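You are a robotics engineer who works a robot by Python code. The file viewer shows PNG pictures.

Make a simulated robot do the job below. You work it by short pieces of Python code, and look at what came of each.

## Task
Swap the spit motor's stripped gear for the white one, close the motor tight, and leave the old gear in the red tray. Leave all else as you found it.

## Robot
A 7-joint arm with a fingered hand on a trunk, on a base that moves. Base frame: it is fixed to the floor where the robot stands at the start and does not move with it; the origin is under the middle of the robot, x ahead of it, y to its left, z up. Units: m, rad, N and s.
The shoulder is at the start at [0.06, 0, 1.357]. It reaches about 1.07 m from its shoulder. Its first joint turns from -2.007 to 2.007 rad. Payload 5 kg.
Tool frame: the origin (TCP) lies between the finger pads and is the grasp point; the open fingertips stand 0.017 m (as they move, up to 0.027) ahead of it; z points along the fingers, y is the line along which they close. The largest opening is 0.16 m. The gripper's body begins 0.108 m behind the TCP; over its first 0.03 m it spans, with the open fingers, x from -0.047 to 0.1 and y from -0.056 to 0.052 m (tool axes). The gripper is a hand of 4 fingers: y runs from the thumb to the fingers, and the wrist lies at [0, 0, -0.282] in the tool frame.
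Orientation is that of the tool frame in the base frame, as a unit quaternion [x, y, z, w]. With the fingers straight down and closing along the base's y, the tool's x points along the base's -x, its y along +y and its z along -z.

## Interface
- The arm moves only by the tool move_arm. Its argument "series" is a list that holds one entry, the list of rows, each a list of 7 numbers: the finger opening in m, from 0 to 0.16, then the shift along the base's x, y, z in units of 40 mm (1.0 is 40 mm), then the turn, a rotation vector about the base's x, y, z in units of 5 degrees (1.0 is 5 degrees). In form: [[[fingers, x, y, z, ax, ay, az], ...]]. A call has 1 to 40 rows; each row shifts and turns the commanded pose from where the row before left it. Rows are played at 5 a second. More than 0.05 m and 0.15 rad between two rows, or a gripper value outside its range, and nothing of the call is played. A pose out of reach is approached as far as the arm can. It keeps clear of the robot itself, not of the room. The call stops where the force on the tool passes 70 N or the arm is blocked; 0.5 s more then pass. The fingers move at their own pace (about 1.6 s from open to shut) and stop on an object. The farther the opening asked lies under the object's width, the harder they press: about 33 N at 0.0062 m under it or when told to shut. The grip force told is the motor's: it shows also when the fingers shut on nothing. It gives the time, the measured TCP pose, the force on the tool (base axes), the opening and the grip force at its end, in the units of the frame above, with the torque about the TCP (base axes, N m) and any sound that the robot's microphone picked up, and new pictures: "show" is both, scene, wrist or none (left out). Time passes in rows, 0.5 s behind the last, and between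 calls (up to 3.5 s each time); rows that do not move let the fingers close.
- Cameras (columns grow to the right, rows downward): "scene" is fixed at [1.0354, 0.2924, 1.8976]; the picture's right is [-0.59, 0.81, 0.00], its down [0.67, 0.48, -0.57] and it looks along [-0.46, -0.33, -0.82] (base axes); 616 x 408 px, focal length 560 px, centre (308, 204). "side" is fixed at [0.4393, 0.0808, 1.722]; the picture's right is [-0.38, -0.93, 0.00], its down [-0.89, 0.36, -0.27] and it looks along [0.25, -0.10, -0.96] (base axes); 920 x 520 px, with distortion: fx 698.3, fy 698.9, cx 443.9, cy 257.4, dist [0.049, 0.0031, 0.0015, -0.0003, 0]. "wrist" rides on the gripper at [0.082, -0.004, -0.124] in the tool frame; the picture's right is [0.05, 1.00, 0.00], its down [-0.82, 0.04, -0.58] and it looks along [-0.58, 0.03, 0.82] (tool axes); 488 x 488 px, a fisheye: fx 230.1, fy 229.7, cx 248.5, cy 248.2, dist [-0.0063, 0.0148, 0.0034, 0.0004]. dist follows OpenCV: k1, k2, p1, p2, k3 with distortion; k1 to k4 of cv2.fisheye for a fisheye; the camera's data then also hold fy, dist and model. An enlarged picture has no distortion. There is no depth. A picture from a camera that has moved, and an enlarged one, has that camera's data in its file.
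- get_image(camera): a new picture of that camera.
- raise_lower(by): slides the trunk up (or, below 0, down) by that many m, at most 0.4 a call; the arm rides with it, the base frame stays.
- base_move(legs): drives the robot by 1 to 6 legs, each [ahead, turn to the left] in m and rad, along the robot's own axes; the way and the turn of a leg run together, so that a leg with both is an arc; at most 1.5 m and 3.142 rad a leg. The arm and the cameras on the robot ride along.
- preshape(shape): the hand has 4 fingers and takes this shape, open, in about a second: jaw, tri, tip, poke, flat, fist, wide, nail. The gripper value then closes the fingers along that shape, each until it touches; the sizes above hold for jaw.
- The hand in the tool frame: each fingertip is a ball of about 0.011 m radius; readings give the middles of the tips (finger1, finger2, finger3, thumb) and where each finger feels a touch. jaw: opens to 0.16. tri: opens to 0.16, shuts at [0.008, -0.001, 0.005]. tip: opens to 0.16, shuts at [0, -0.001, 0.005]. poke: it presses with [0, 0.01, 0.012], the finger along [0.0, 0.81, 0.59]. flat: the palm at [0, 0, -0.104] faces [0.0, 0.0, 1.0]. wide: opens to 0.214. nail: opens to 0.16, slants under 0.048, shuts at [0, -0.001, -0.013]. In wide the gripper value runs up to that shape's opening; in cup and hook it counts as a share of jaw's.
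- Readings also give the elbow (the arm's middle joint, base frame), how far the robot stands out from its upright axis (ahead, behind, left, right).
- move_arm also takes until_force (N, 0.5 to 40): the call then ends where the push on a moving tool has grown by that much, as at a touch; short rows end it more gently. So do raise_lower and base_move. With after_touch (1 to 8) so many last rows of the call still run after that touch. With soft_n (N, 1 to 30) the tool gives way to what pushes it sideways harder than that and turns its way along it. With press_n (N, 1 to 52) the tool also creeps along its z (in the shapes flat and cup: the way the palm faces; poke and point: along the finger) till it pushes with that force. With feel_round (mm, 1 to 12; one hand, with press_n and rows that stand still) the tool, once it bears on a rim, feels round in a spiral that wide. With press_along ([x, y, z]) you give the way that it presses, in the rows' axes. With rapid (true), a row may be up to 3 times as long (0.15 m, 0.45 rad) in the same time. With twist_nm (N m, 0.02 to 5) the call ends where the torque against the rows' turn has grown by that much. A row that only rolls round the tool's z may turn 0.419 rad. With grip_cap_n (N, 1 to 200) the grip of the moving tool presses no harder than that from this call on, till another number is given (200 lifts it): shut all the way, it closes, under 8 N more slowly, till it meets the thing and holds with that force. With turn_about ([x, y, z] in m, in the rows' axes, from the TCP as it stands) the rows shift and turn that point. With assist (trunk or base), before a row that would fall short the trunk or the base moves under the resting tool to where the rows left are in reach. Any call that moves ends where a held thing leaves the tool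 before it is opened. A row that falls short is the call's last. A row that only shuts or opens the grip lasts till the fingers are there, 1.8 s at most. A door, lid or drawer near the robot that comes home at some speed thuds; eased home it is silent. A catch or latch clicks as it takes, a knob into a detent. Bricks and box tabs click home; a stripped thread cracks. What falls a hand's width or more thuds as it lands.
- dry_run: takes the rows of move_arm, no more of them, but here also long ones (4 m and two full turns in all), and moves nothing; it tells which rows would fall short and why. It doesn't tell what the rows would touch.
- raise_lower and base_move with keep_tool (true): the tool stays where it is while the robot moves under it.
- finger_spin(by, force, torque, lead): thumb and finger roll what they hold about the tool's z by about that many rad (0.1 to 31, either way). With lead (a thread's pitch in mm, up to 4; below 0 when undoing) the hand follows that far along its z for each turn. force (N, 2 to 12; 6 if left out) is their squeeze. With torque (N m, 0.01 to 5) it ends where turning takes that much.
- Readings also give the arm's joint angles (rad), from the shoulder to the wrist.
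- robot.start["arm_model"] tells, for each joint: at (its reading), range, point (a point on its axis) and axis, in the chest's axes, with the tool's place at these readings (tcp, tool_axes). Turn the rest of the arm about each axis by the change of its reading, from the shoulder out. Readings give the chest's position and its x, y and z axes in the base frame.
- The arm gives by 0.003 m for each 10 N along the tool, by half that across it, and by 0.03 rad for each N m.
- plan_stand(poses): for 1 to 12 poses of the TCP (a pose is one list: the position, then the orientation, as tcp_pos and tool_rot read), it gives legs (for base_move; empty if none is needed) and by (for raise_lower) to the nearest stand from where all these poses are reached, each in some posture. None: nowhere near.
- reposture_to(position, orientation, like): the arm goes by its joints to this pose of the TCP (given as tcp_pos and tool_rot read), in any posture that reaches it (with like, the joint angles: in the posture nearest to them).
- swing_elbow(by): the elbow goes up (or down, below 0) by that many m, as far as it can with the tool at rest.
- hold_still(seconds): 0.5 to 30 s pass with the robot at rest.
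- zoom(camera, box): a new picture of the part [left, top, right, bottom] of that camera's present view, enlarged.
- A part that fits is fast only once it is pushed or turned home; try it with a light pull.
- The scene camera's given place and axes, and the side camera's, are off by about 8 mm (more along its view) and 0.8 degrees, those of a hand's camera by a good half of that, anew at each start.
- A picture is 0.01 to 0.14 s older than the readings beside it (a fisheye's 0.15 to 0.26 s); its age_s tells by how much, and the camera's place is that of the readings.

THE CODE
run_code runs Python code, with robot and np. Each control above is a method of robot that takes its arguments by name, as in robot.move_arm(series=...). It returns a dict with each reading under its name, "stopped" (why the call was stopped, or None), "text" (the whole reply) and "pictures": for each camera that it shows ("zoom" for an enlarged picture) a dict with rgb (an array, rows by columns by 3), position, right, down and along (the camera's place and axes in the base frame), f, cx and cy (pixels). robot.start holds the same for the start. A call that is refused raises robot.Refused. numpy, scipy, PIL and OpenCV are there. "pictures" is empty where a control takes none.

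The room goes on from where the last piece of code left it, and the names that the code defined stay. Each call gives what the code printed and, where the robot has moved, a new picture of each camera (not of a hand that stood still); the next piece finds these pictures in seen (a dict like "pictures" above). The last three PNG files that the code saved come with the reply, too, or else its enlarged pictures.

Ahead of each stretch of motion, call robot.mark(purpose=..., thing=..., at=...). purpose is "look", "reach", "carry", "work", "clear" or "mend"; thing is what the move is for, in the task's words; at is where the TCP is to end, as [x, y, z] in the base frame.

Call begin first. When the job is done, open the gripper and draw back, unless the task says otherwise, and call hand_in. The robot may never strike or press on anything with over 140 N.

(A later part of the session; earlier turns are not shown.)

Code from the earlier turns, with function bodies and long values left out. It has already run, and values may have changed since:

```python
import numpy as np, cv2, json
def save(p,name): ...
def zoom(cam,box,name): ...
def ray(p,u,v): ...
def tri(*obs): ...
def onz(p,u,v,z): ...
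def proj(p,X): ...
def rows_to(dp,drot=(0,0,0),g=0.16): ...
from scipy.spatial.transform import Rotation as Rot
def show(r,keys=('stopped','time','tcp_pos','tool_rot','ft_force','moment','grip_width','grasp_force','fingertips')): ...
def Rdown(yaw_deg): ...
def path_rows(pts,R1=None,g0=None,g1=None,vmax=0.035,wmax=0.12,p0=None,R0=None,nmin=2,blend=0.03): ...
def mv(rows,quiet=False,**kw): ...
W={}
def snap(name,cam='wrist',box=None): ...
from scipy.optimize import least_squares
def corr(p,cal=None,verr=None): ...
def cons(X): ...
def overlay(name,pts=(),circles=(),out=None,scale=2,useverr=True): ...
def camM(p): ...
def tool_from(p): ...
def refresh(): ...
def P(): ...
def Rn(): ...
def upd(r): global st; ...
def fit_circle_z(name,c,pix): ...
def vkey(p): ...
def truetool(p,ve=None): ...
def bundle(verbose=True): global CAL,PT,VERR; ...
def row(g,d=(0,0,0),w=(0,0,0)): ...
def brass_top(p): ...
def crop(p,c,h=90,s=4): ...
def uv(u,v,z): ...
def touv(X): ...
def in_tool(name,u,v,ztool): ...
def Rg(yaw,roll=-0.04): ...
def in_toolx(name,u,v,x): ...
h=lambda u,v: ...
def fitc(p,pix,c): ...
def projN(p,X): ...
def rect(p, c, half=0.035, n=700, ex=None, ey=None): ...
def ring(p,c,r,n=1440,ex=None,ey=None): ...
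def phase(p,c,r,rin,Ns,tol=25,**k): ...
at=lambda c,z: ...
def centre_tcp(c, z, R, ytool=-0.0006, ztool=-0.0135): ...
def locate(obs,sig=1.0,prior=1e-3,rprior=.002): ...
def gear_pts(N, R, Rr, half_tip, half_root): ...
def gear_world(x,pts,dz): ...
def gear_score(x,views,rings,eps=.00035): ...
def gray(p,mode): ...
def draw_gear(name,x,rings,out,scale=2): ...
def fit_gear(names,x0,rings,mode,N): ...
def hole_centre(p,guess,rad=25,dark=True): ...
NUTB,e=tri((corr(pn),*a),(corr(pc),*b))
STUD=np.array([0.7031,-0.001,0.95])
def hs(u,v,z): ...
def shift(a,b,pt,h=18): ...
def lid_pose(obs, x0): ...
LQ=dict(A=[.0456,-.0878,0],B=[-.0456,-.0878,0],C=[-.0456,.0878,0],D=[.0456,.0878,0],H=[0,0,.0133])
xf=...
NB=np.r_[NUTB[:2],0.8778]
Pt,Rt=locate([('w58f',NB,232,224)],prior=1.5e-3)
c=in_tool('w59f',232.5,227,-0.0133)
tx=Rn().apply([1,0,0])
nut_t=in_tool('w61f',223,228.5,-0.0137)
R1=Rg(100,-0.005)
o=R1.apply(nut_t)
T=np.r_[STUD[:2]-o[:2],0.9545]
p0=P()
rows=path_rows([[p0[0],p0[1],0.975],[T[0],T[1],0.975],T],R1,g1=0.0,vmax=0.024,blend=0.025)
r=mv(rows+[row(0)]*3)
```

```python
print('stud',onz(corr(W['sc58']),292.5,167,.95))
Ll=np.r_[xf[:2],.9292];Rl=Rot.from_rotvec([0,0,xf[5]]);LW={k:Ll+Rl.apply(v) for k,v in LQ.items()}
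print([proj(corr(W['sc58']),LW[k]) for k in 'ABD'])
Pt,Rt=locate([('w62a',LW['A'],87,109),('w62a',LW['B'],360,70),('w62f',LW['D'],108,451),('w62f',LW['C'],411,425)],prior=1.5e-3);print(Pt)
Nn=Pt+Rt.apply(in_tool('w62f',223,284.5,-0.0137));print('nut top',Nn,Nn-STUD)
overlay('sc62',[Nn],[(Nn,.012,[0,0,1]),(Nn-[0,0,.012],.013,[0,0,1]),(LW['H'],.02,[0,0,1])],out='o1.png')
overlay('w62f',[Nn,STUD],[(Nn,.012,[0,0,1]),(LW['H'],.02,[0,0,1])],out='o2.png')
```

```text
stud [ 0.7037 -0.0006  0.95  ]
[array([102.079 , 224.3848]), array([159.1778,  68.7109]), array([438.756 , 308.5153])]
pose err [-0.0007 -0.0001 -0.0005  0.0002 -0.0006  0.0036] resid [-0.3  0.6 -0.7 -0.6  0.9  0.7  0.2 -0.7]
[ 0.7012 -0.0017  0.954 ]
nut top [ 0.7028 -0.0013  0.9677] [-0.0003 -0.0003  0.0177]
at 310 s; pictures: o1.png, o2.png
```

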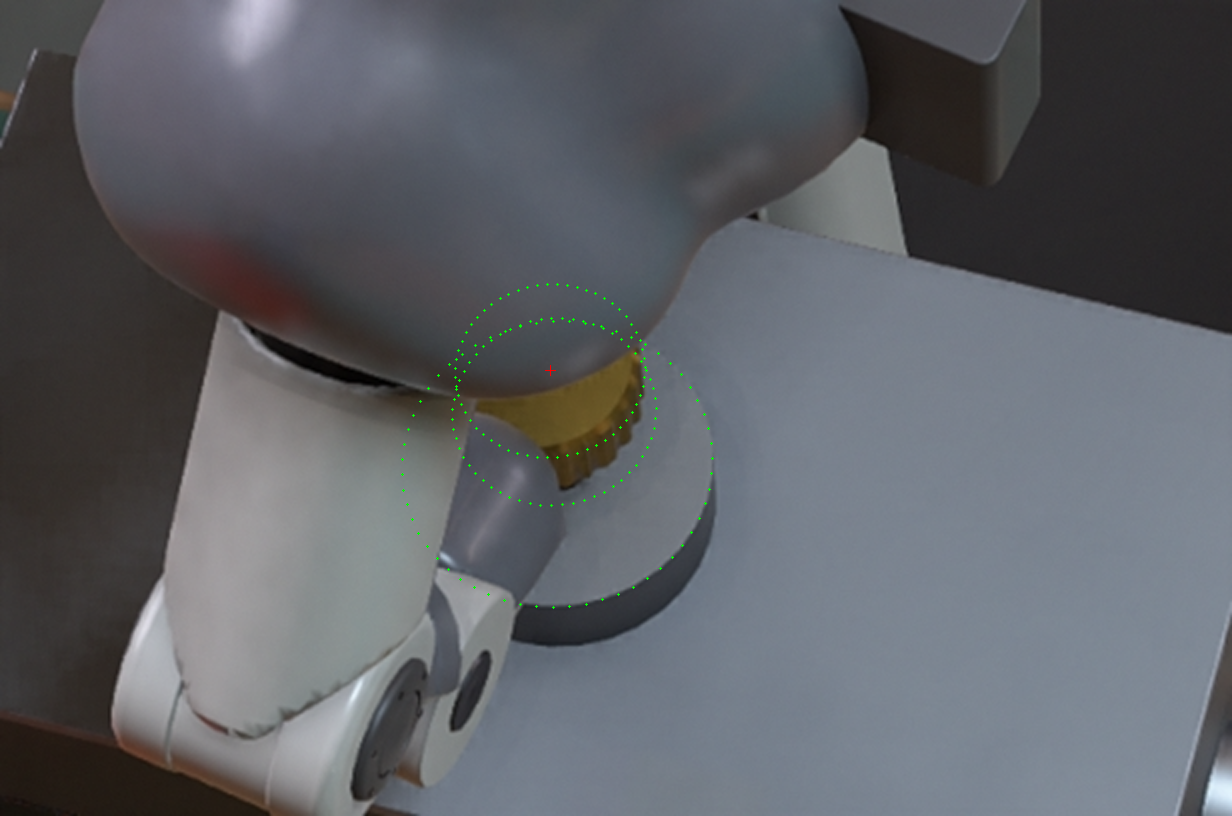

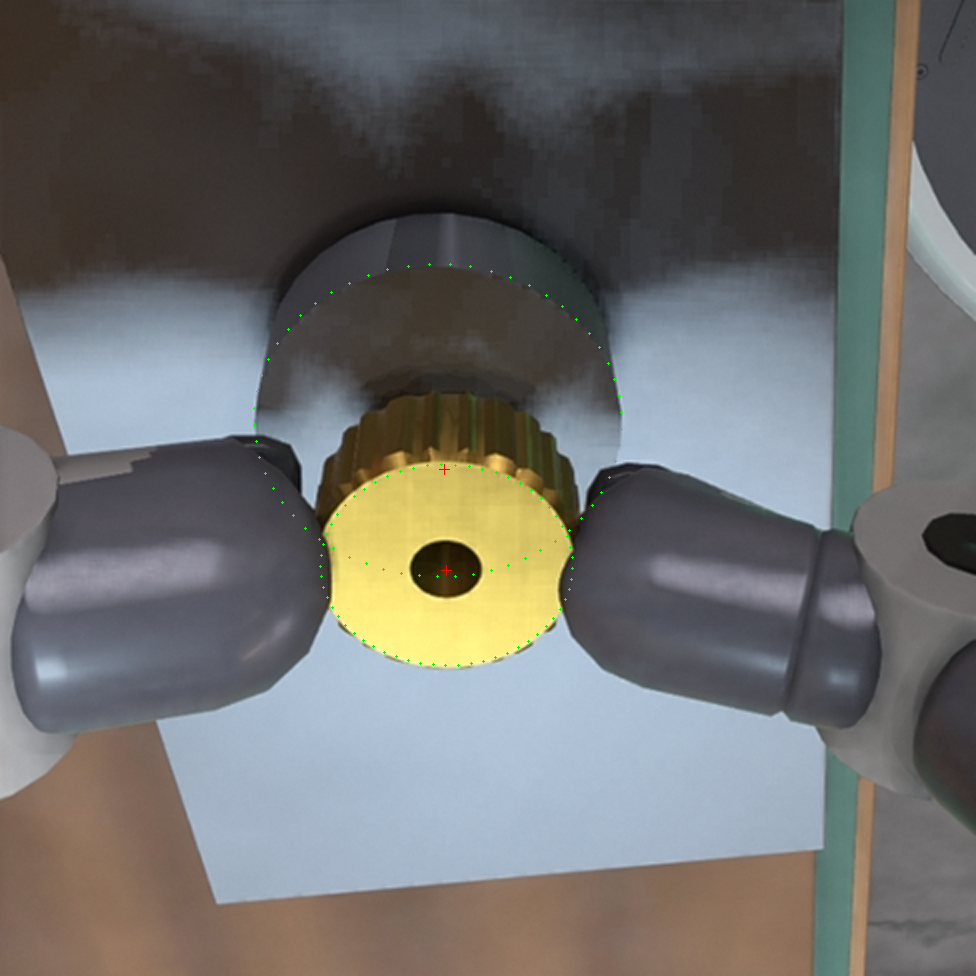

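```python
o,d=ray(corr(W['w62f']),223,284.5);sc=corr(W['sc62'])
arc=[h(549,447),h(580,441),h(605,424),h(622,400),h(632,368)]
def f(s): 
    c=o+d*s[0];return [np.linalg.norm(onz(sc,u,v,c[2])[:2]-c[:2])-.012 for u,v in arc]
s=least_squares(f,[np.linalg.norm(Nn-o)],x_scale=1e-3);Nn2=o+d*s.x[0];print(Nn2,Nn2-STUD,s.fun)
robot.mark(purpose='work',thing="spit motor's nut",at=[STUD[0],STUD[1],0.944])
dd=(STUD-Nn2)[:2]*0.85
rows=[row(0,(dd[0],dd[1],-.002))]+[row(0,(0,0,-.0015))]*3+[row(0,(0,0,-.001))]*8
r=mv(rows,until_force=1.8);print(P())
p=snap('w63f',box=[180,175,320,315]);p=snap('sc63','scene',box=[245,270,325,326])
```

```text
[ 0.7031 -0.0025  0.9694] [-0.     -0.0015  0.0194] [-0.      0.0003  0.0001 -0.0002 -0.0003]
time: 312.1
tcp_pos: [0.6999, -0.0004, 0.9455]
tool_rot: [0.768, -0.641, -0.002, 0.003]
ft_force: [-0.7, 0.0, -1.3]
moment: [-0.01, -0.04, 0.03]
grip_width: 0.0201
grasp_force: 4.9
shape: nail
fingertips: [[0.0296, 0.1003, 0.0023], [-0.0003, 0.0193, -0.0118], [-0.0299, 0.1068, -0.0006], [0.0003, -0.0251, -0.014]]
touch: [-, [0.0002, 0.0111, -0.0116], -, [0.0, -0.0136, -0.0124]]
joint angles: [0.415, 0.901, 0.471, 2.028, -1.087, 0.527, -2.658]
elbow: [0.5457, -0.1165, 1.5682]
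joints allow a turn about the tool's z of: [6.283, -0.349]
trunk travel left (down, up): [-0.968, 0.022]
robot x, y, heading: [0.179, -0.0016, -0.0]
stands out: [0.612, 0.302, 0.345, 0.345]
chest position: [0.1815, -0.0003, 1.3591]
chest axes: [[1.0, 0.0001, -0.0001], [-0.0001, 1.0, -0.0001], [0.0001, 0.0001, 1.0]]
stopped in row 9: the force on the tool changed by as much as was asked; the commanded pose now lies on the row's line, as far along as the tool got
[ 0.7019 -0.0014  0.9454]
at 312 s; pictures: scene, wrist, side, w63f.png, sc63.png
```

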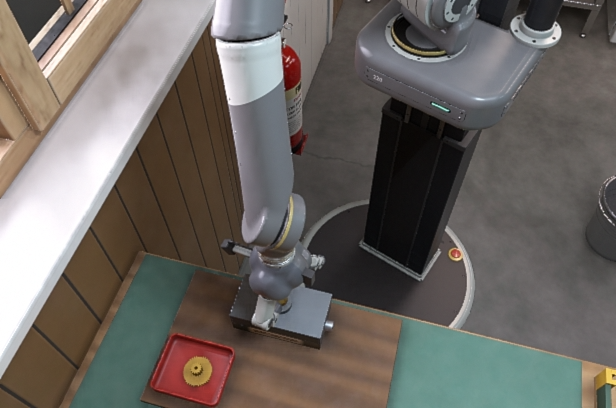

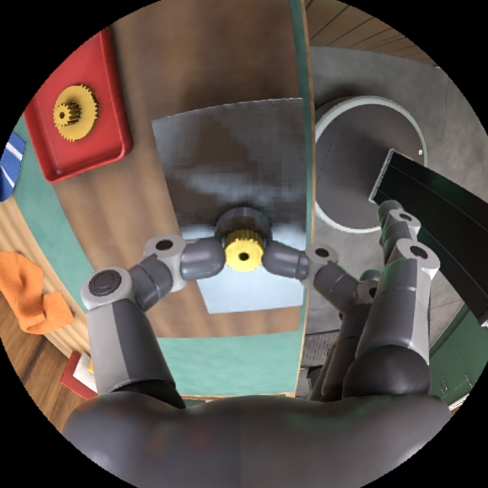

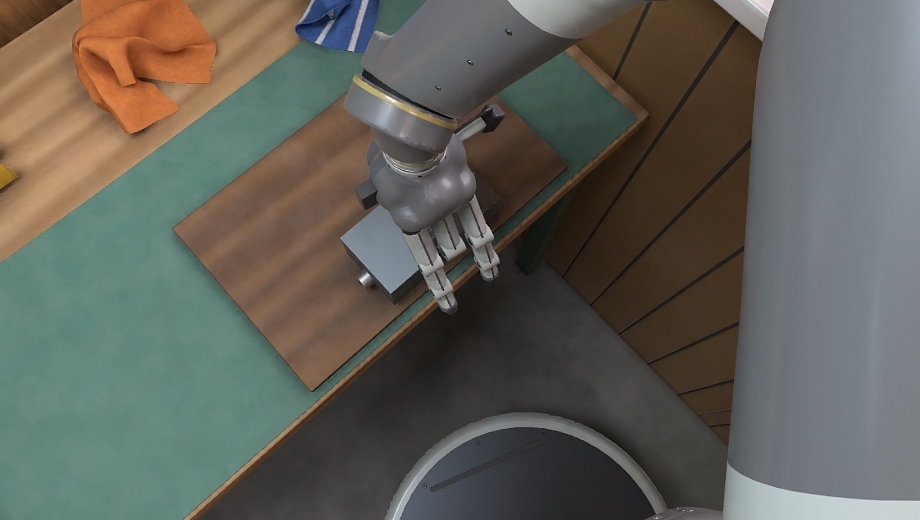

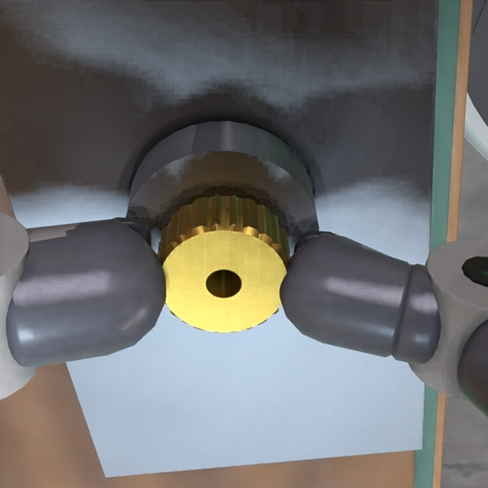

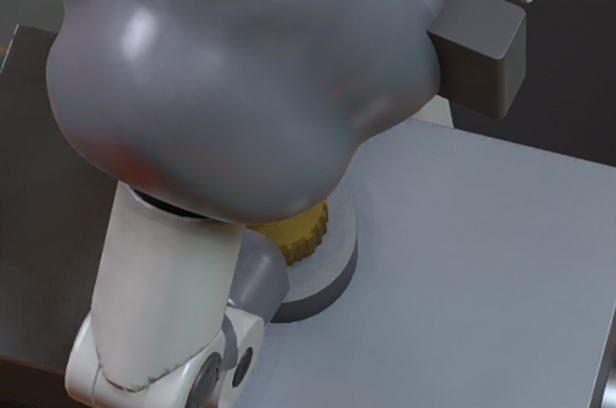

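```python
off=Rn().apply([0.0005,-0.0017,0]);off[2]=0
n=22;ang=-np.radians(190);e=np.linspace(0,1,n+1);w=np.diff(e);w=np.minimum(np.minimum(np.arange(1,n+1),np.arange(n,0,-1)),3).astype(float);w*=ang/w.sum()
if np.abs(w).max()>0.149:
    n=26;w=np.minimum(np.minimum(np.arange(1,n+1),np.arange(n,0,-1)),3).astype(float);w*=ang/w.sum()
rows=[row(0)]+[row(0,w=(0,0,a)) for a in w]+[row(0)]
print(np.abs(w).max(),robot.dry_run(series=[rows])['text'])
r=mv(rows,press_n=2,twist_nm=0.15,turn_about=[float(a) for a in off]);print(P(),(Rn()*Rdown(0).inv()).as_rotvec())
p=snap('w64f',box=[180,175,320,315]);p=snap('sc64','scene',box=[245,270,325,326])
```

```text
0.13817189911621777 every row is in reach
fingertips at the last pose, as now bent (base frame): [[0.8, 0.029, 0.944], [0.718, -0.001, 0.958], [0.806, -0.031, 0.946], [0.674, -0.001, 0.959]]
time: 317.9
tcp_pos: [0.7037, -0.0017, 0.9429]
tool_rot: [0.708, 0.707, 0.002, 0.001]
ft_force: [0.1, -2.4, 0.7]
moment: [0.03, 0.01, 0.03]
grip_width: 0.0208
grasp_force: 5.3
shape: nail
fingertips: [[0.0296, 0.1003, 0.0023], [-0.0003, 0.0193, -0.0118], [-0.0299, 0.1068, -0.0006], [0.0003, -0.0251, -0.014]]
touch: [-, [0.0001, 0.0109, -0.0117], -, [-0.0005, -0.0137, -0.0134]]
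joint angles: [-0.061, 0.831, -0.073, 2.023, 0.113, 0.335, -0.26]
elbow: [0.5535, 0.0145, 1.5901]
joints allow a turn about the tool's z of: [4.363, -3.665]
trunk travel left (down, up): [-0.968, 0.022]
robot x, y, heading: [0.179, -0.0016, -0.0]
stands out: [0.644, 0.302, 0.345, 0.345]
chest position: [0.1816, -0.0005, 1.3591]
chest axes: [[1.0, 0.0, -0.0001], [0.0, 1.0, 0.0001], [0.0001, -0.0001, 1.0]]
[ 0.7044 -0.0019  0.9431] [ 0.0041 -0.0021 -1.5744]
at 318 s; pictures: scene, wrist, side, w64f.png, sc64.png
```

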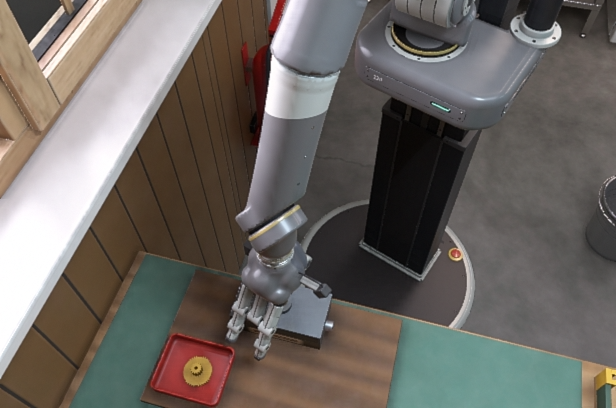

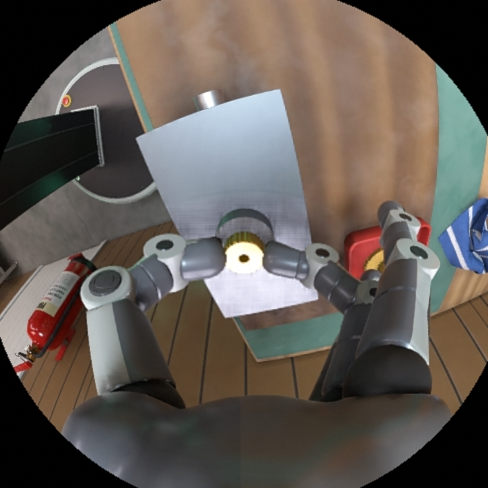

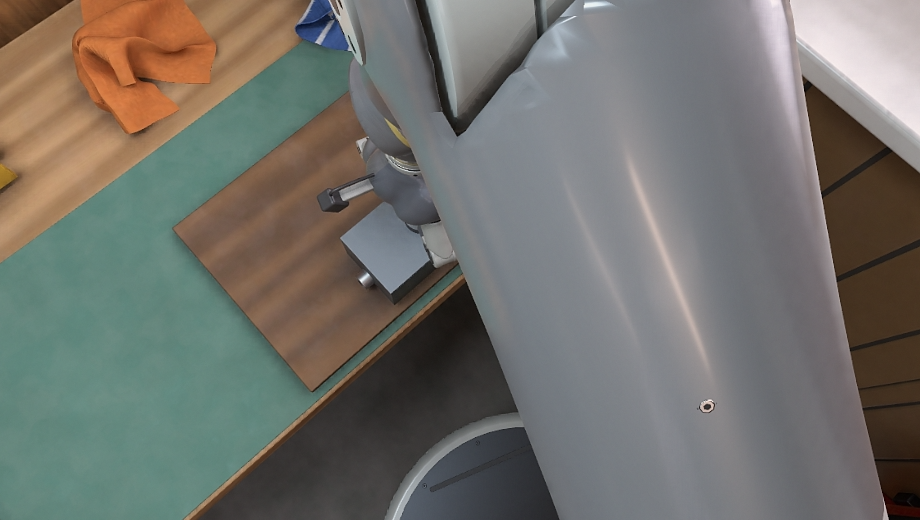

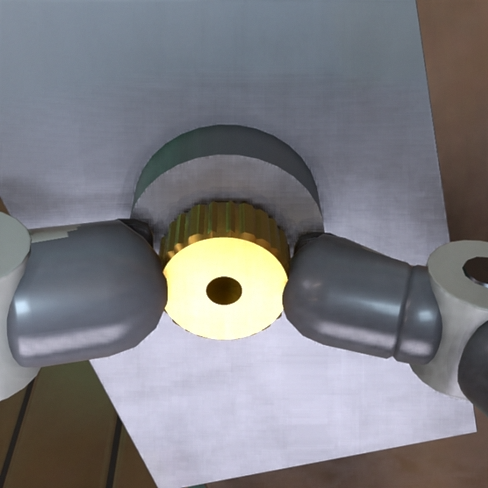

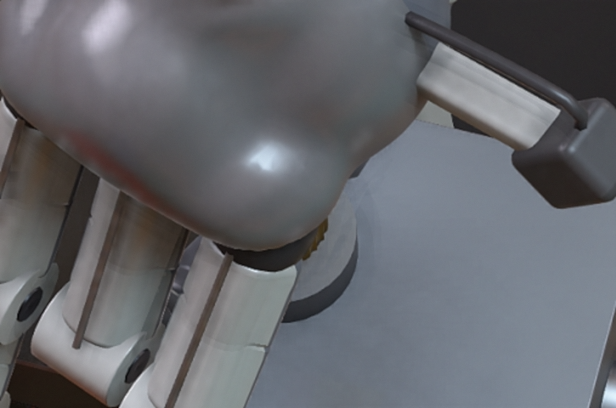

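```python
r=mv([row(0,(0,.0005,.001))]+[row(0,(0,0,.0007))]*2+[row(0)]*3);print(P())
p=snap('w65f',box=[180,175,320,315])
```

```text
time: 319.2
tcp_pos: [0.703, -0.0006, 0.9436]
tool_rot: [0.707, 0.707, 0.002, 0.0]
ft_force: [2.2, -2.7, -0.9]
mean force: [1.62, -2.23, -1.11]
moment: [0.02, -0.01, 0.0]
grip_width: 0.0205
grasp_force: 4.6
shape: nail
fingertips: [[0.0296, 0.1003, 0.0023], [-0.0001, 0.02, -0.0118], [-0.0299, 0.1068, -0.0006], [0.0003, -0.0251, -0.014]]
touch: [-, [0.0007, 0.0108, -0.0124], -, [0.0, -0.0139, -0.0129]]
joint angles: [-0.061, 0.829, -0.073, 2.025, 0.11, 0.339, -0.262]
elbow: [0.551, 0.0163, 1.5921]
joints allow a turn about the tool's z of: [4.363, -3.665]
trunk travel left (down, up): [-0.967, 0.023]
robot x, y, heading: [0.179, -0.0016, -0.0]
stands out: [0.644, 0.302, 0.345, 0.345]
chest position: [0.1817, -0.0006, 1.3591]
chest axes: [[1.0, 0.0, -0.0003], [0.0, 1.0, 0.0002], [0.0003, -0.0002, 1.0]]
[ 0.703  -0.0013  0.9437]
at 319 s; pictures: scene, wrist, side, w65f.png
```

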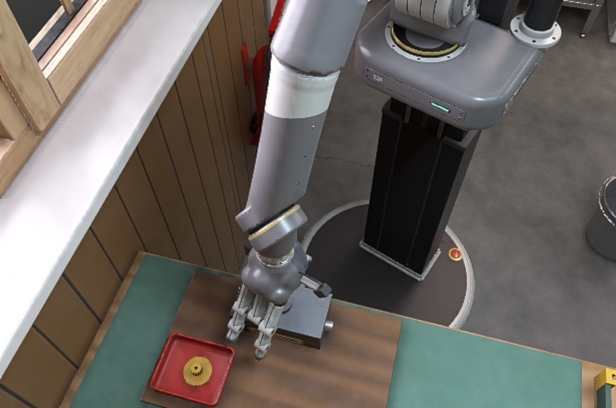

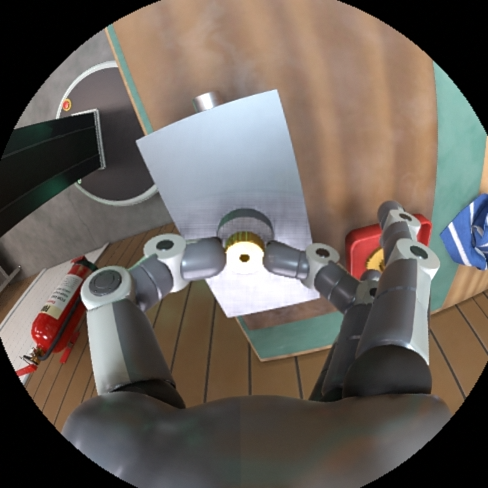

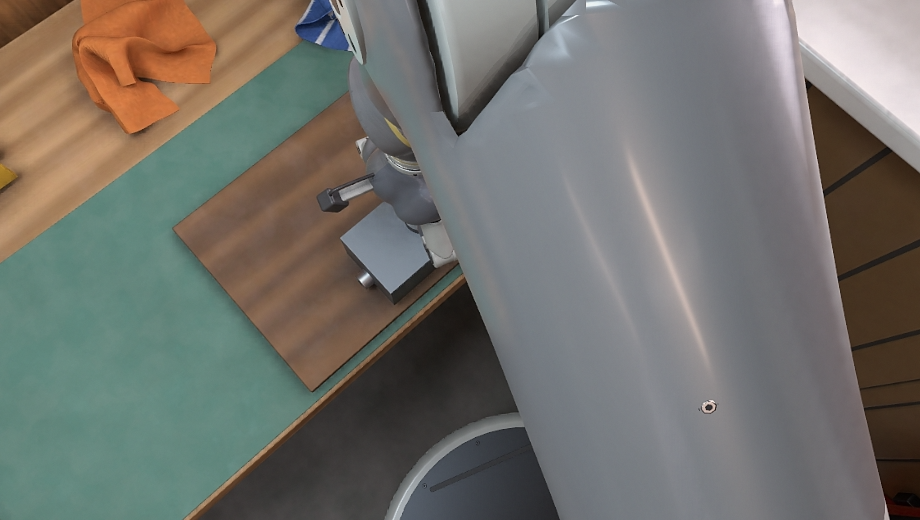

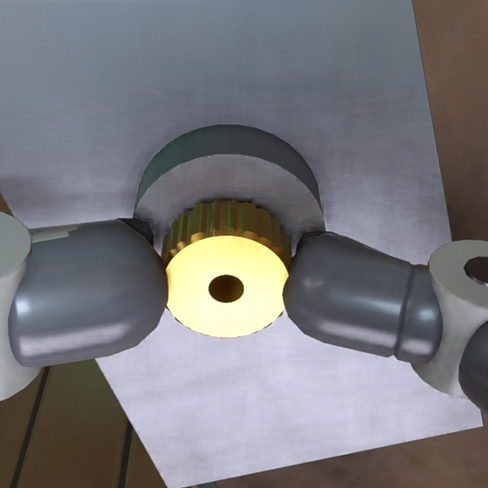

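```python
robot.mark(purpose='reach',thing="spit motor's nut",at=[STUD[0],STUD[1],0.961])
r=mv([row(.04)],quiet=True);print(r['ft_force'],P())
rows=path_rows([np.r_[STUD[:2],0.9635]],Rg(21,0.0),g0=0.04,g1=0.048,wmax=0.145)
print(len(rows),robot.dry_run(series=[rows])['text'])
r=mv(rows,quiet=True);print(r['stopped'],r['ft_force'],P())
r=upd(robot.preshape(shape='tip'))
r=mv([row(.036),row(.036)]);print(P())
p=snap('w66f',box=[190,185,310,305]);p=snap('sc66','scene',box=[245,275,317,325])
```

```text
[-1.0, -0.5, 0.1] [ 0.7026 -0.0018  0.9438]
21 every row is in reach
fingertips at the last pose, as now bent (base frame): [[0.631, 0.104, 0.979], [0.692, 0.027, 0.977], [0.687, 0.126, 0.98], [0.715, -0.031, 0.979]]
None [-0.3, -0.5, 0.2] [ 0.7048 -0.0023  0.9632]
time: 329.0
tcp_pos: [0.703, -0.0015, 0.9644]
tool_rot: [-0.182, 0.983, 0.002, 0.002]
ft_force: [-0.3, -0.2, -0.2]
mean force: [0.0, -0.01, 0.04]
moment: [0.0, -0.01, 0.0]
grip_width: 0.0382
grasp_force: 0.0
shape: tip
fingertips: [[0.0297, 0.121, -0.0118], [0.0008, 0.0278, 0.0048], [-0.0291, 0.1237, -0.0139], [-0.0006, -0.0316, 0.0042]]
joint angles: [0.26, 0.805, 0.29, 2.042, -0.696, 0.431, -1.548]
elbow: [0.5387, -0.0642, 1.6001]
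joints allow a turn about the tool's z of: [6.283, -1.745]
trunk travel left (down, up): [-0.967, 0.023]
robot x, y, heading: [0.179, -0.0016, -0.0]
stands out: [0.584, 0.302, 0.345, 0.345]
chest position: [0.1815, -0.0003, 1.3591]
chest axes: [[1.0, 0.0, -0.0001], [0.0, 1.0, 0.0], [0.0001, 0.0, 1.0]]
[ 0.7048 -0.0021  0.9633]
at 329 s; pictures: scene, wrist, side, w66f.png, sc66.png
```

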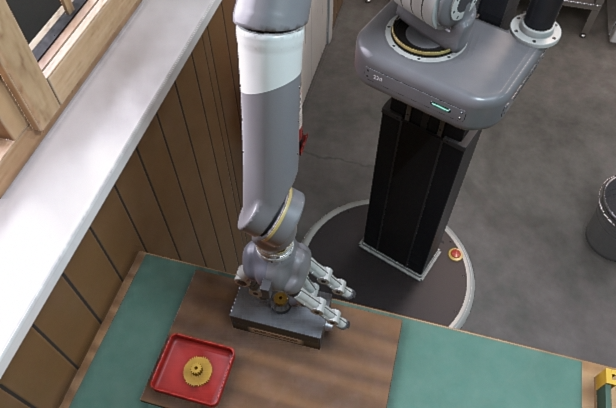

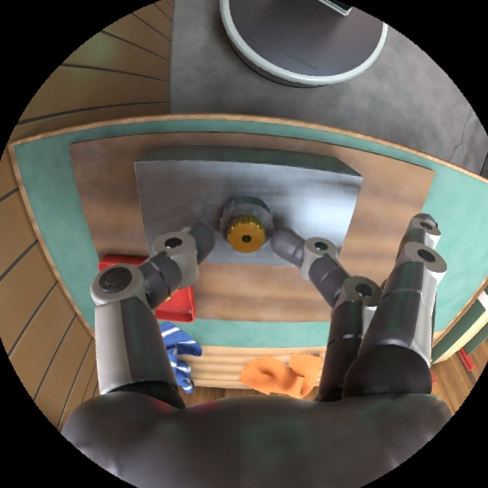

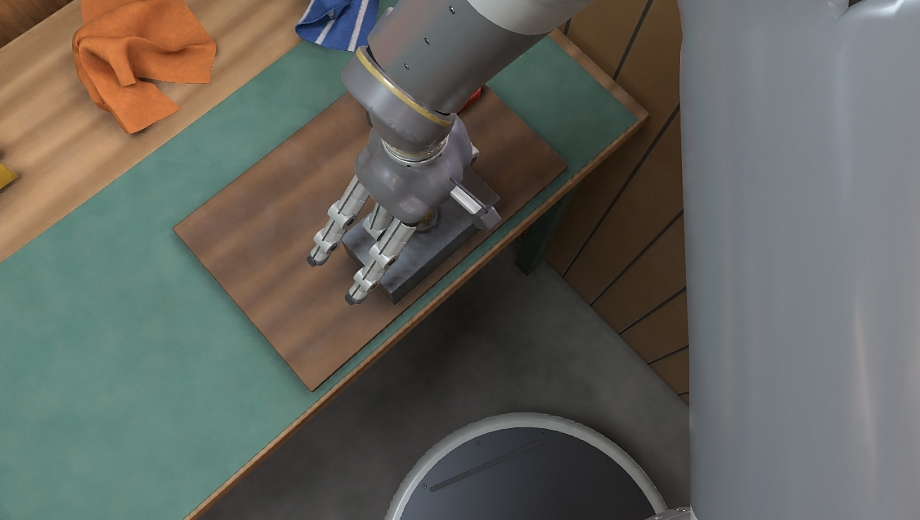

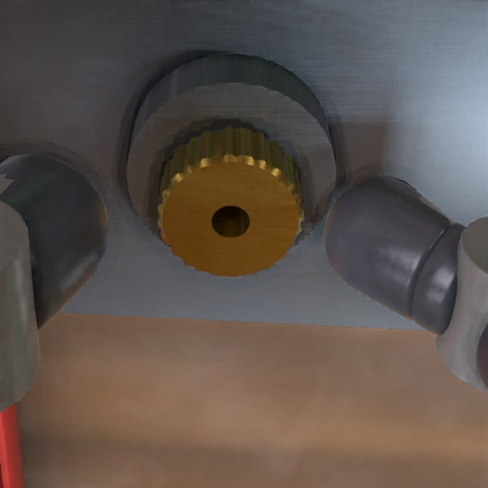

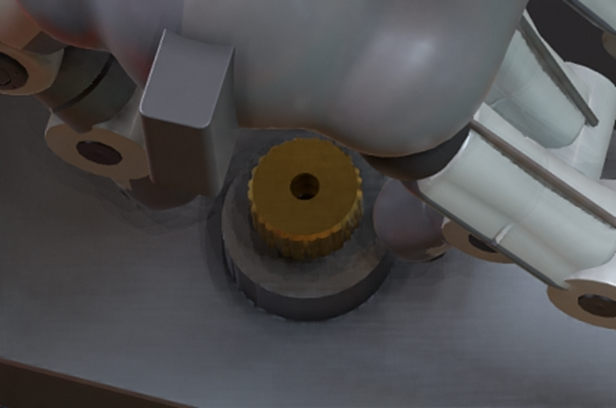

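```python
def nut_z(name,u,v):
    o,d=ray(corr(W[name]),u,v);s=((STUD[:2]-o[:2])@d[:2])/(d[:2]@d[:2]);X=o+s*d;return X[2],X[:2]-STUD[:2]
zn,e=nut_z('sc66',304.5,186);print('nut top',zn,e)
Nt=at(STUD,zn)
Pt,Rt=locate([('w66f',Nt,230.5,221.5)],prior=1.5e-3);print(Pt,Rt.inv().apply(Nt-Pt))
T=centre_tcp(STUD,zn+0.0032,Rt,ytool=0.0,ztool=.003);print(T-Pt)
r=mv([row(.036,T-Pt)],quiet=True);print(r['ft_force'],r.get('touch'),P())
robot.mark(purpose='work',thing="spit motor's nut",at=[STUD[0],STUD[1],0.958])
r=upd(robot.finger_spin(by=31,force=6,torque=0.12,lead=1.0));print(r['text']);print(P(),(Rn()*Rdown(21).inv()).as_rotvec())
p=snap('w67f',box=[190,185,310,305]);p=snap('sc67','scene',box=[245,275,317,325])
```

```text
nut top 0.9581644759858908 [ 0.0001 -0.0001]
pose err [-0.0006  0.0014  0.      0.      0.     -0.    ] resid [0.1 0. ]
[ 0.7042 -0.0007  0.9633] [0.0012 0.0002 0.0052]
[-0.0011 -0.0003 -0.002 ]
[0.3, 0.5, -0.1] None [ 0.7025 -0.0024  0.9628]
time: 393.3
tcp_pos: [0.7014, -0.0001, 0.9605]
tool_rot: [-0.569, 0.822, 0.005, 0.006]
ft_force: [0.1, -0.2, 0.0]
mean force: [-0.1, -0.21, 0.3]
moment: [-0.02, 0.03, 0.02]
grip_width: 0.0314
grasp_force: 0.1
shape: tip
fingertips: [[0.0294, 0.1243, -0.0137], [-0.0001, 0.026, 0.0066], [-0.0305, 0.1203, -0.0114], [0.0002, -0.0292, 0.004]]
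joint angles: [-0.665, 1.009, -0.784, 2.042, 1.052, 0.805, 2.292]
elbow: [0.5268, 0.1899, 1.5401]
trunk travel left (down, up): [-0.968, 0.022]
robot x, y, heading: [0.179, -0.0016, -0.0]
stands out: [0.604, 0.302, 0.345, 0.345]
chest position: [0.1799, -0.0008, 1.3571]
chest axes: [[1.0, 0.0, -0.0001], [0.0, 1.0, -0.0001], [0.0001, 0.0001, 1.0]]
fingers rolled: 21.118
strokes: 7
[ 0.7039 -0.0017  0.9596] [ 0.0088 -0.0102  0.8471]
at 393 s; pictures: scene, wrist, side, w67f.png, sc67.png
```

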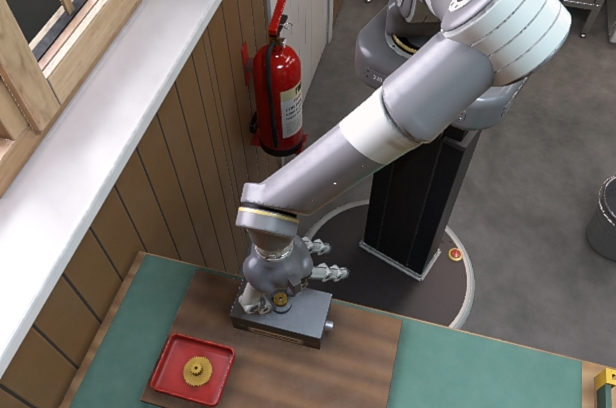

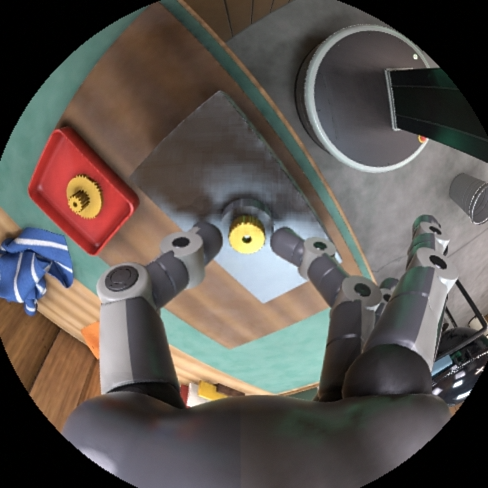

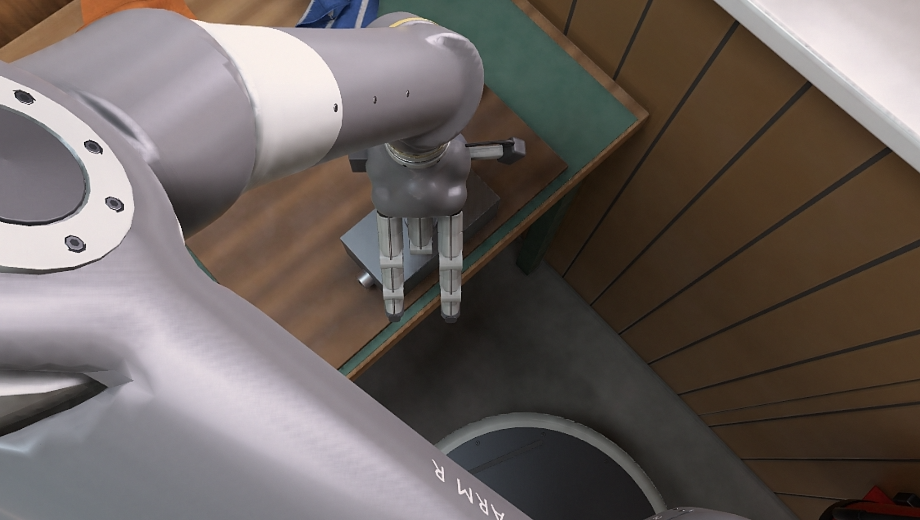

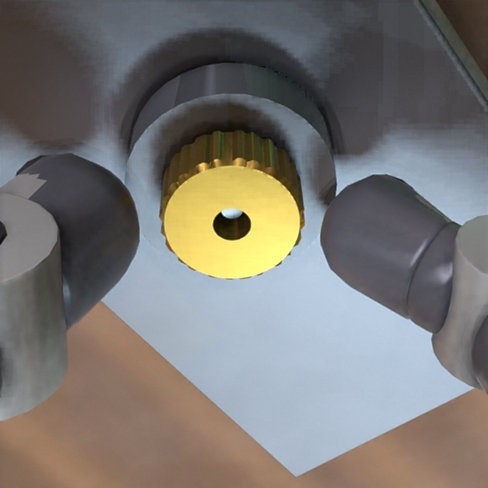

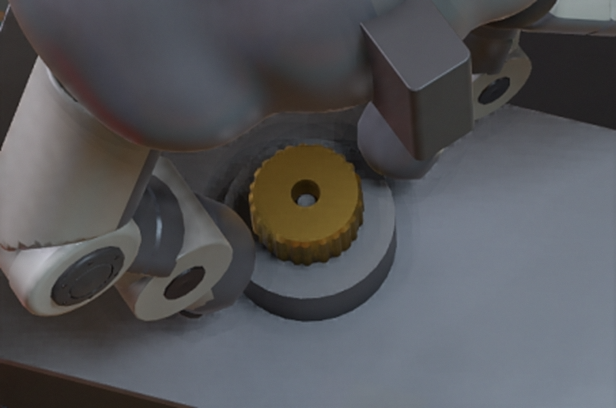

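```python
a=hole_centre(W['sc67'],(305,191),30);print(a)
zn,e=nut_z('sc67',305.2,193);print('nut top',zn,e)
Nt=at(STUD,zn)
Pt,Rt=locate([('w67f',Nt,232,224.5)],prior=1.5e-3);print(Pt,Rt.inv().apply(Nt-Pt))
T=centre_tcp(STUD,0.9580,Rt,ytool=0.0,ztool=.003);print(T-Pt)
r=mv([row(.031,T-Pt)],quiet=True,until_force=3);print(r['ft_force'],r.get('touch'),P())
r=upd(robot.finger_spin(by=6.3,force=10,torque=0.3,lead=1.0));print(r['text']);print(P(),(Rn()*Rdown(21).inv()).as_rotvec())
p=snap('w68f',box=[190,185,310,305]);p=snap('sc68','scene',box=[245,275,317,325]);p=snap('sc68b','scene',box=[215,255,355,365])
```

```text
[304.7146 189.7124]
nut top 0.9544688948212848 [ 0.0001 -0.0001]
pose err [-0.0003  0.0008  0.0004  0.      0.     -0.    ] resid [0.  0.1]
[ 0.7036 -0.001   0.96  ] [0.0003 0.0005 0.0055]
[-0.0005 -0.0001 -0.002 ]
[0.4, 0.0, -1.1] None [ 0.7025 -0.0015  0.9577]
time: 434.9
tcp_pos: [0.7019, -0.0019, 0.965]
tool_rot: [0.97, -0.242, -0.009, 0.015]
ft_force: [0.4, 0.2, 0.1]
mean force: [-1.19, -0.27, 0.93]
moment: [-0.01, -0.01, 0.01]
grip_width: 0.0283
grasp_force: 0.0
shape: tip
fingertips: [[0.0297, 0.1243, -0.0147], [0.0002, 0.0245, 0.0066], [-0.0295, 0.123, -0.013], [0.0001, -0.0286, 0.0045]]
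joint angles: [-0.487, 0.887, -0.553, 2.019, 0.737, 0.604, 1.189]
elbow: [0.5332, 0.133, 1.5726]
trunk travel left (down, up): [-0.967, 0.023]
robot x, y, heading: [0.179, -0.0016, -0.0]
stands out: [0.627, 0.302, 0.345, 0.345]
chest position: [0.1799, -0.0008, 1.3571]
chest axes: [[1.0, 0.0, -0.0001], [0.0, 1.0, -0.0001], [0.0001, 0.0001, 1.0]]
fingers rolled: 1.204
strokes: 5
stopped: the twist at the wrist rose to the torque asked for
[ 0.7045 -0.0021  0.964 ] [0.0162 0.0402 2.2864]
at 435 s; pictures: scene, wrist, side, w68f.png, sc68.png, sc68b.png
```

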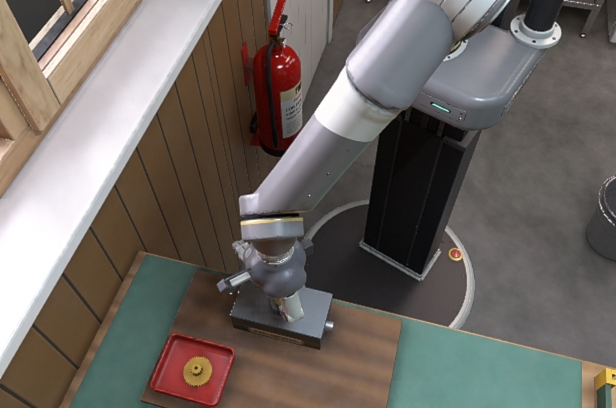

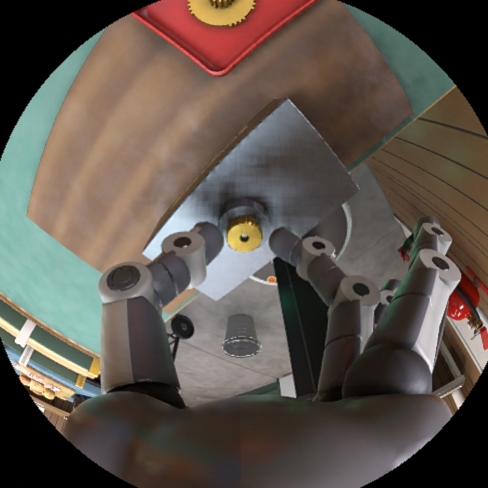

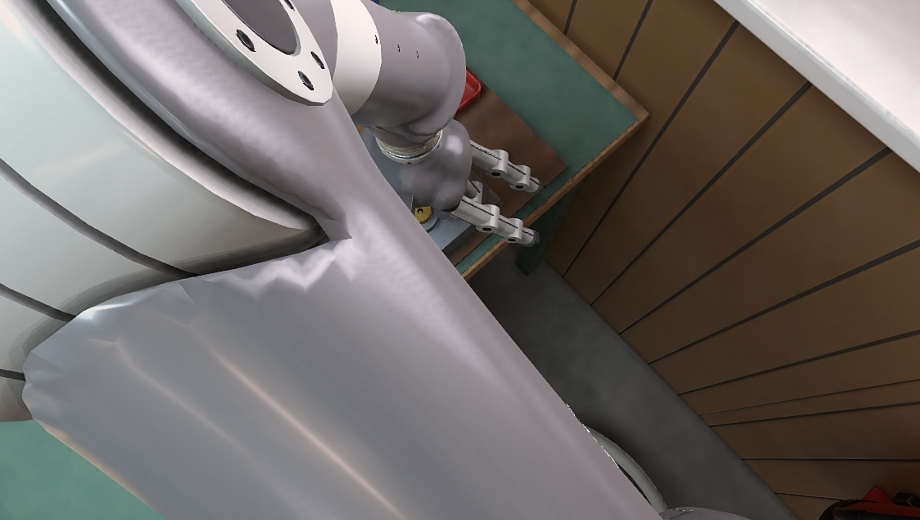

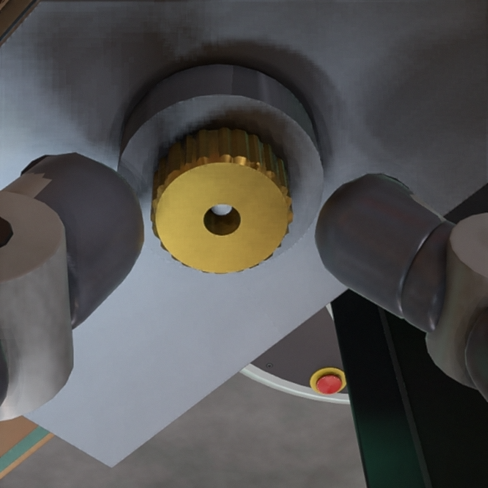

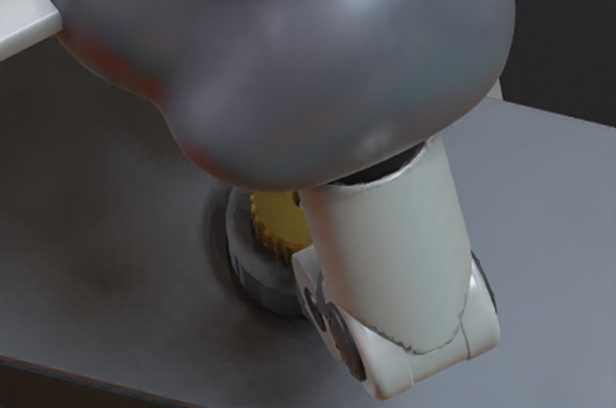

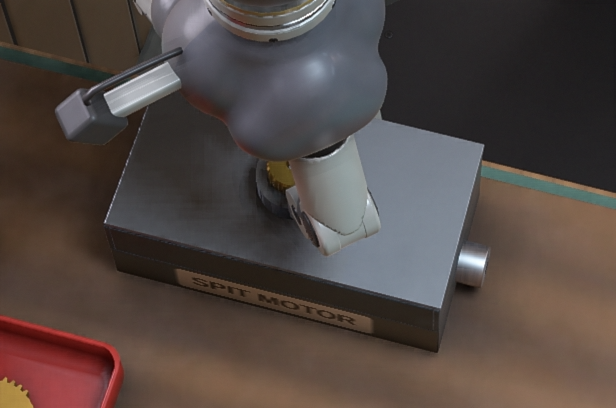

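```python
ps=snap('sd68','side',box=[395,190,455,237])
Nt=at(STUD,.9545)
print('stud now, side',proj(corr(ps),Nt))
Pt,Rt=locate([('w68f',Nt,222,220)],prior=1.5e-3);print(Pt,Rt.inv().apply(Nt-Pt))
yaw_now=np.degrees((Rn()*Rdown(0).inv()).as_euler('zyx')[0]);print(yaw_now)
```

```text
stud now, side [411.9401 230.0005]
pose err [-0.0005 -0.0005  0.0002 -0.      0.      0.    ] resid [0.1 0. ]
[ 0.7041 -0.0026  0.9642] [-0.0015 -0.0013  0.0096]
152.0333970179074
at 435 s; pictures: sd68.png
```

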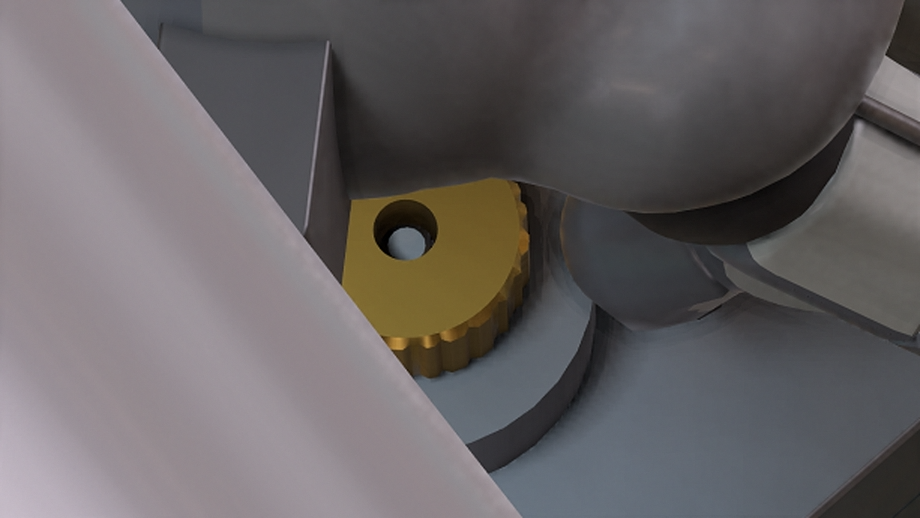

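```python
Nt=onz(corr(ps),405.5,230,.9545);print(Nt);STUD=at(Nt,.95)
Pt,Rt=locate([('w68f',Nt,222,220)],prior=1.5e-3)
R1=Rg(yaw_now,0.0)
T=centre_tcp(STUD,0.9578,R1,ytool=-0.0005,ztool=.003);print(T-Pt)
robot.mark(purpose='work',thing="spit motor's nut",at=list(T))
r=mv(path_rows([P()+T-Pt],R1,g1=0.033,nmin=3),quiet=True,until_force=4);print(r['stopped'],r['ft_force'],r.get('touch'),P())
r=mv([row(0.0),row(0.0),row(0.0)],grip_cap_n=22);print(P())
p=snap('w69f',box=[190,185,310,305])
```

```text
[ 0.7034 -0.0004  0.9545]
pose err [-0.0002  0.0001  0.0002  0.      0.      0.    ] resid [-0.  0.]
[-0.0012  0.0012 -0.0064]
None [-0.6, -0.5, -0.1] None [ 0.7028 -0.0009  0.9576]
time: 437.9
tcp_pos: [0.7004, -0.0009, 0.9575]
tool_rot: [0.971, -0.239, -0.001, 0.004]
ft_force: [0.7, 0.7, 0.7]
mean force: [0.32, 0.11, 0.59]
moment: [-0.28, 0.1, 0.1]
grip_width: 0.0196
grasp_force: 21.6
shape: tip
fingertips: [[0.0304, 0.1002, 0.0029], [0.0001, 0.0199, 0.0074], [-0.0308, 0.103, 0.002], [0.0004, -0.0229, 0.0044]]
touch: [-, [-0.0028, 0.017, 0.0157], -, [-0.0003, -0.0139, 0.0029]]
joint angles: [-0.443, 0.876, -0.506, 2.04, 0.794, 0.548, 1.138]
elbow: [0.5362, 0.12, 1.5784]
joints allow a turn about the tool's z of: [2.269, -5.76]
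trunk travel left (down, up): [-0.967, 0.023]
robot x, y, heading: [0.179, -0.0016, -0.0]
stands out: [0.622, 0.302, 0.345, 0.345]
chest position: [0.1799, -0.0007, 1.3571]
chest axes: [[1.0, 0.0001, -0.0001], [-0.0001, 1.0, -0.0002], [0.0001, 0.0002, 1.0]]
[ 0.7016 -0.0017  0.9577]
at 438 s; pictures: scene, wrist, side, w69f.png
```

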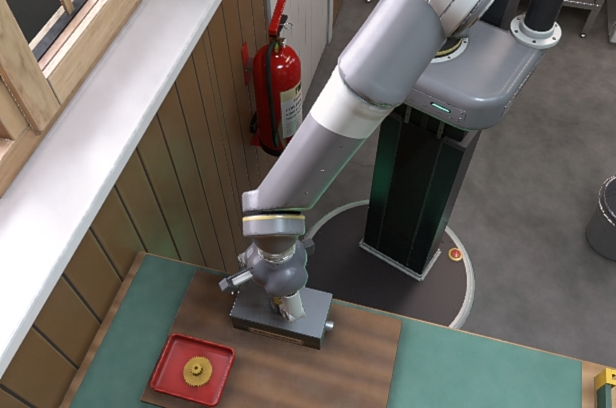

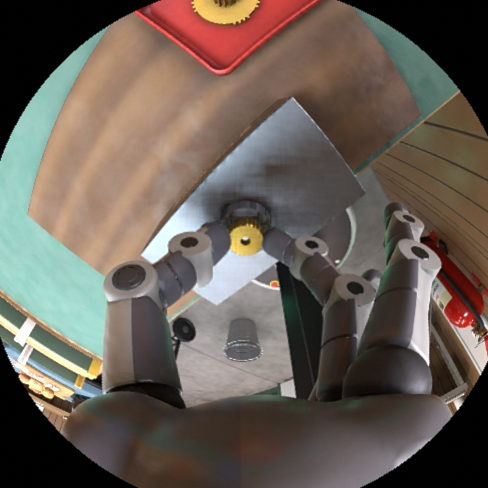

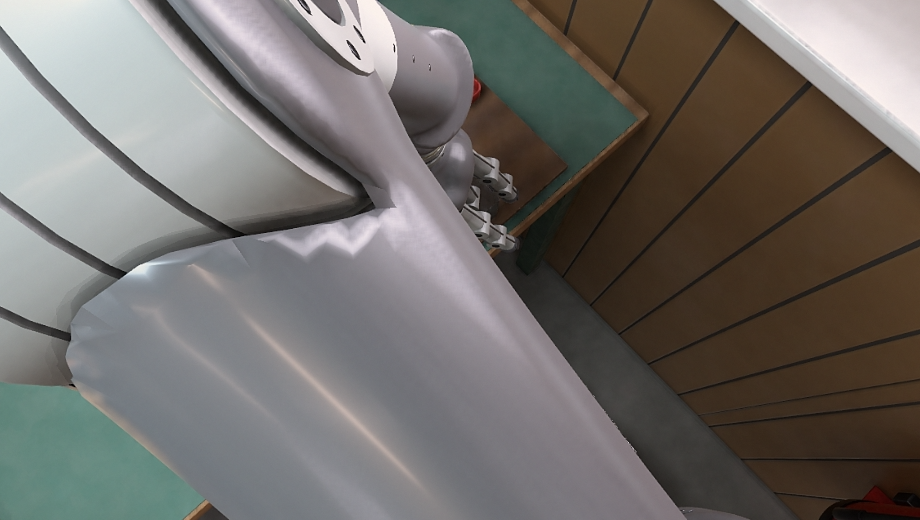

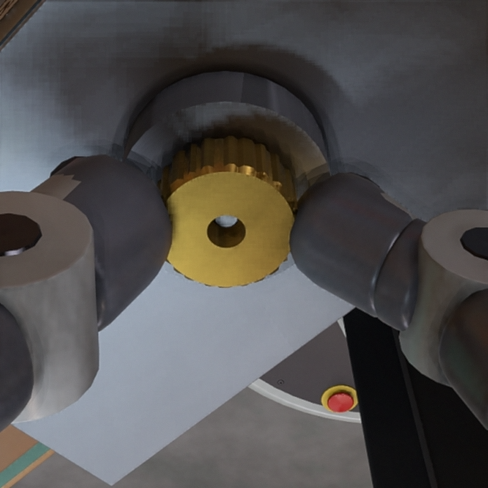

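```python
robot.mark(purpose='mend',thing="spit motor's nut",at=[STUD[0],STUD[1],0.960])
r=mv([row(.030)],quiet=True);print(r['ft_force'],P())
R1=Rg(yaw_now,-0.06)
Tp=T.copy();T=centre_tcp(STUD,0.9602,R1,ytool=-0.001,ztool=.005);print(T-Tp)
r=mv(path_rows([P()+T-Tp],R1,g1=0.030,nmin=2),quiet=True);print(r['ft_force'],r.get('touch'),P())
r=mv([row(0.0),row(0.0),row(0.0)],grip_cap_n=22);print(P())
p=snap('w70f',box=[190,185,310,305])
```

```text
[-0.8, 0.6, -0.6] [0.7023 0.0003 0.9583]
[-0.0001 -0.0002  0.0024]
[0.6, -0.7, -1.1] None [ 0.7008 -0.0004  0.9604]
time: 441.7
tcp_pos: [0.7015, -0.0024, 0.9603]
tool_rot: [0.969, -0.243, -0.007, 0.03]
ft_force: [0.9, 3.0, -0.2]
mean force: [0.86, 1.54, 0.3]
moment: [-0.07, 0.02, 0.06]
grip_width: 0.0174
grasp_force: 22.1
shape: tip
fingertips: [[0.0307, 0.1022, 0.0009], [-0.0011, 0.0189, 0.0053], [-0.0299, 0.1057, -0.0002], [-0.0002, -0.023, 0.0039]]
touch: [-, [-0.0012, 0.0119, 0.0075], -, [0.0006, -0.0141, 0.0065]]
joint angles: [-0.524, 0.904, -0.571, 2.016, 0.73, 0.595, 1.225]
elbow: [0.5299, 0.1456, 1.5725]
joints allow a turn about the tool's z of: [2.269, -5.76]
trunk travel left (down, up): [-0.967, 0.023]
robot x, y, heading: [0.179, -0.0016, -0.0]
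stands out: [0.626, 0.302, 0.345, 0.345]
chest position: [0.18, -0.0006, 1.3571]
chest axes: [[1.0, 0.0001, -0.0002], [-0.0001, 1.0, -0.0003], [0.0002, 0.0003, 1.0]]
[ 0.7025 -0.0012  0.9598]
at 442 s; pictures: scene, wrist, side, w70f.png
```

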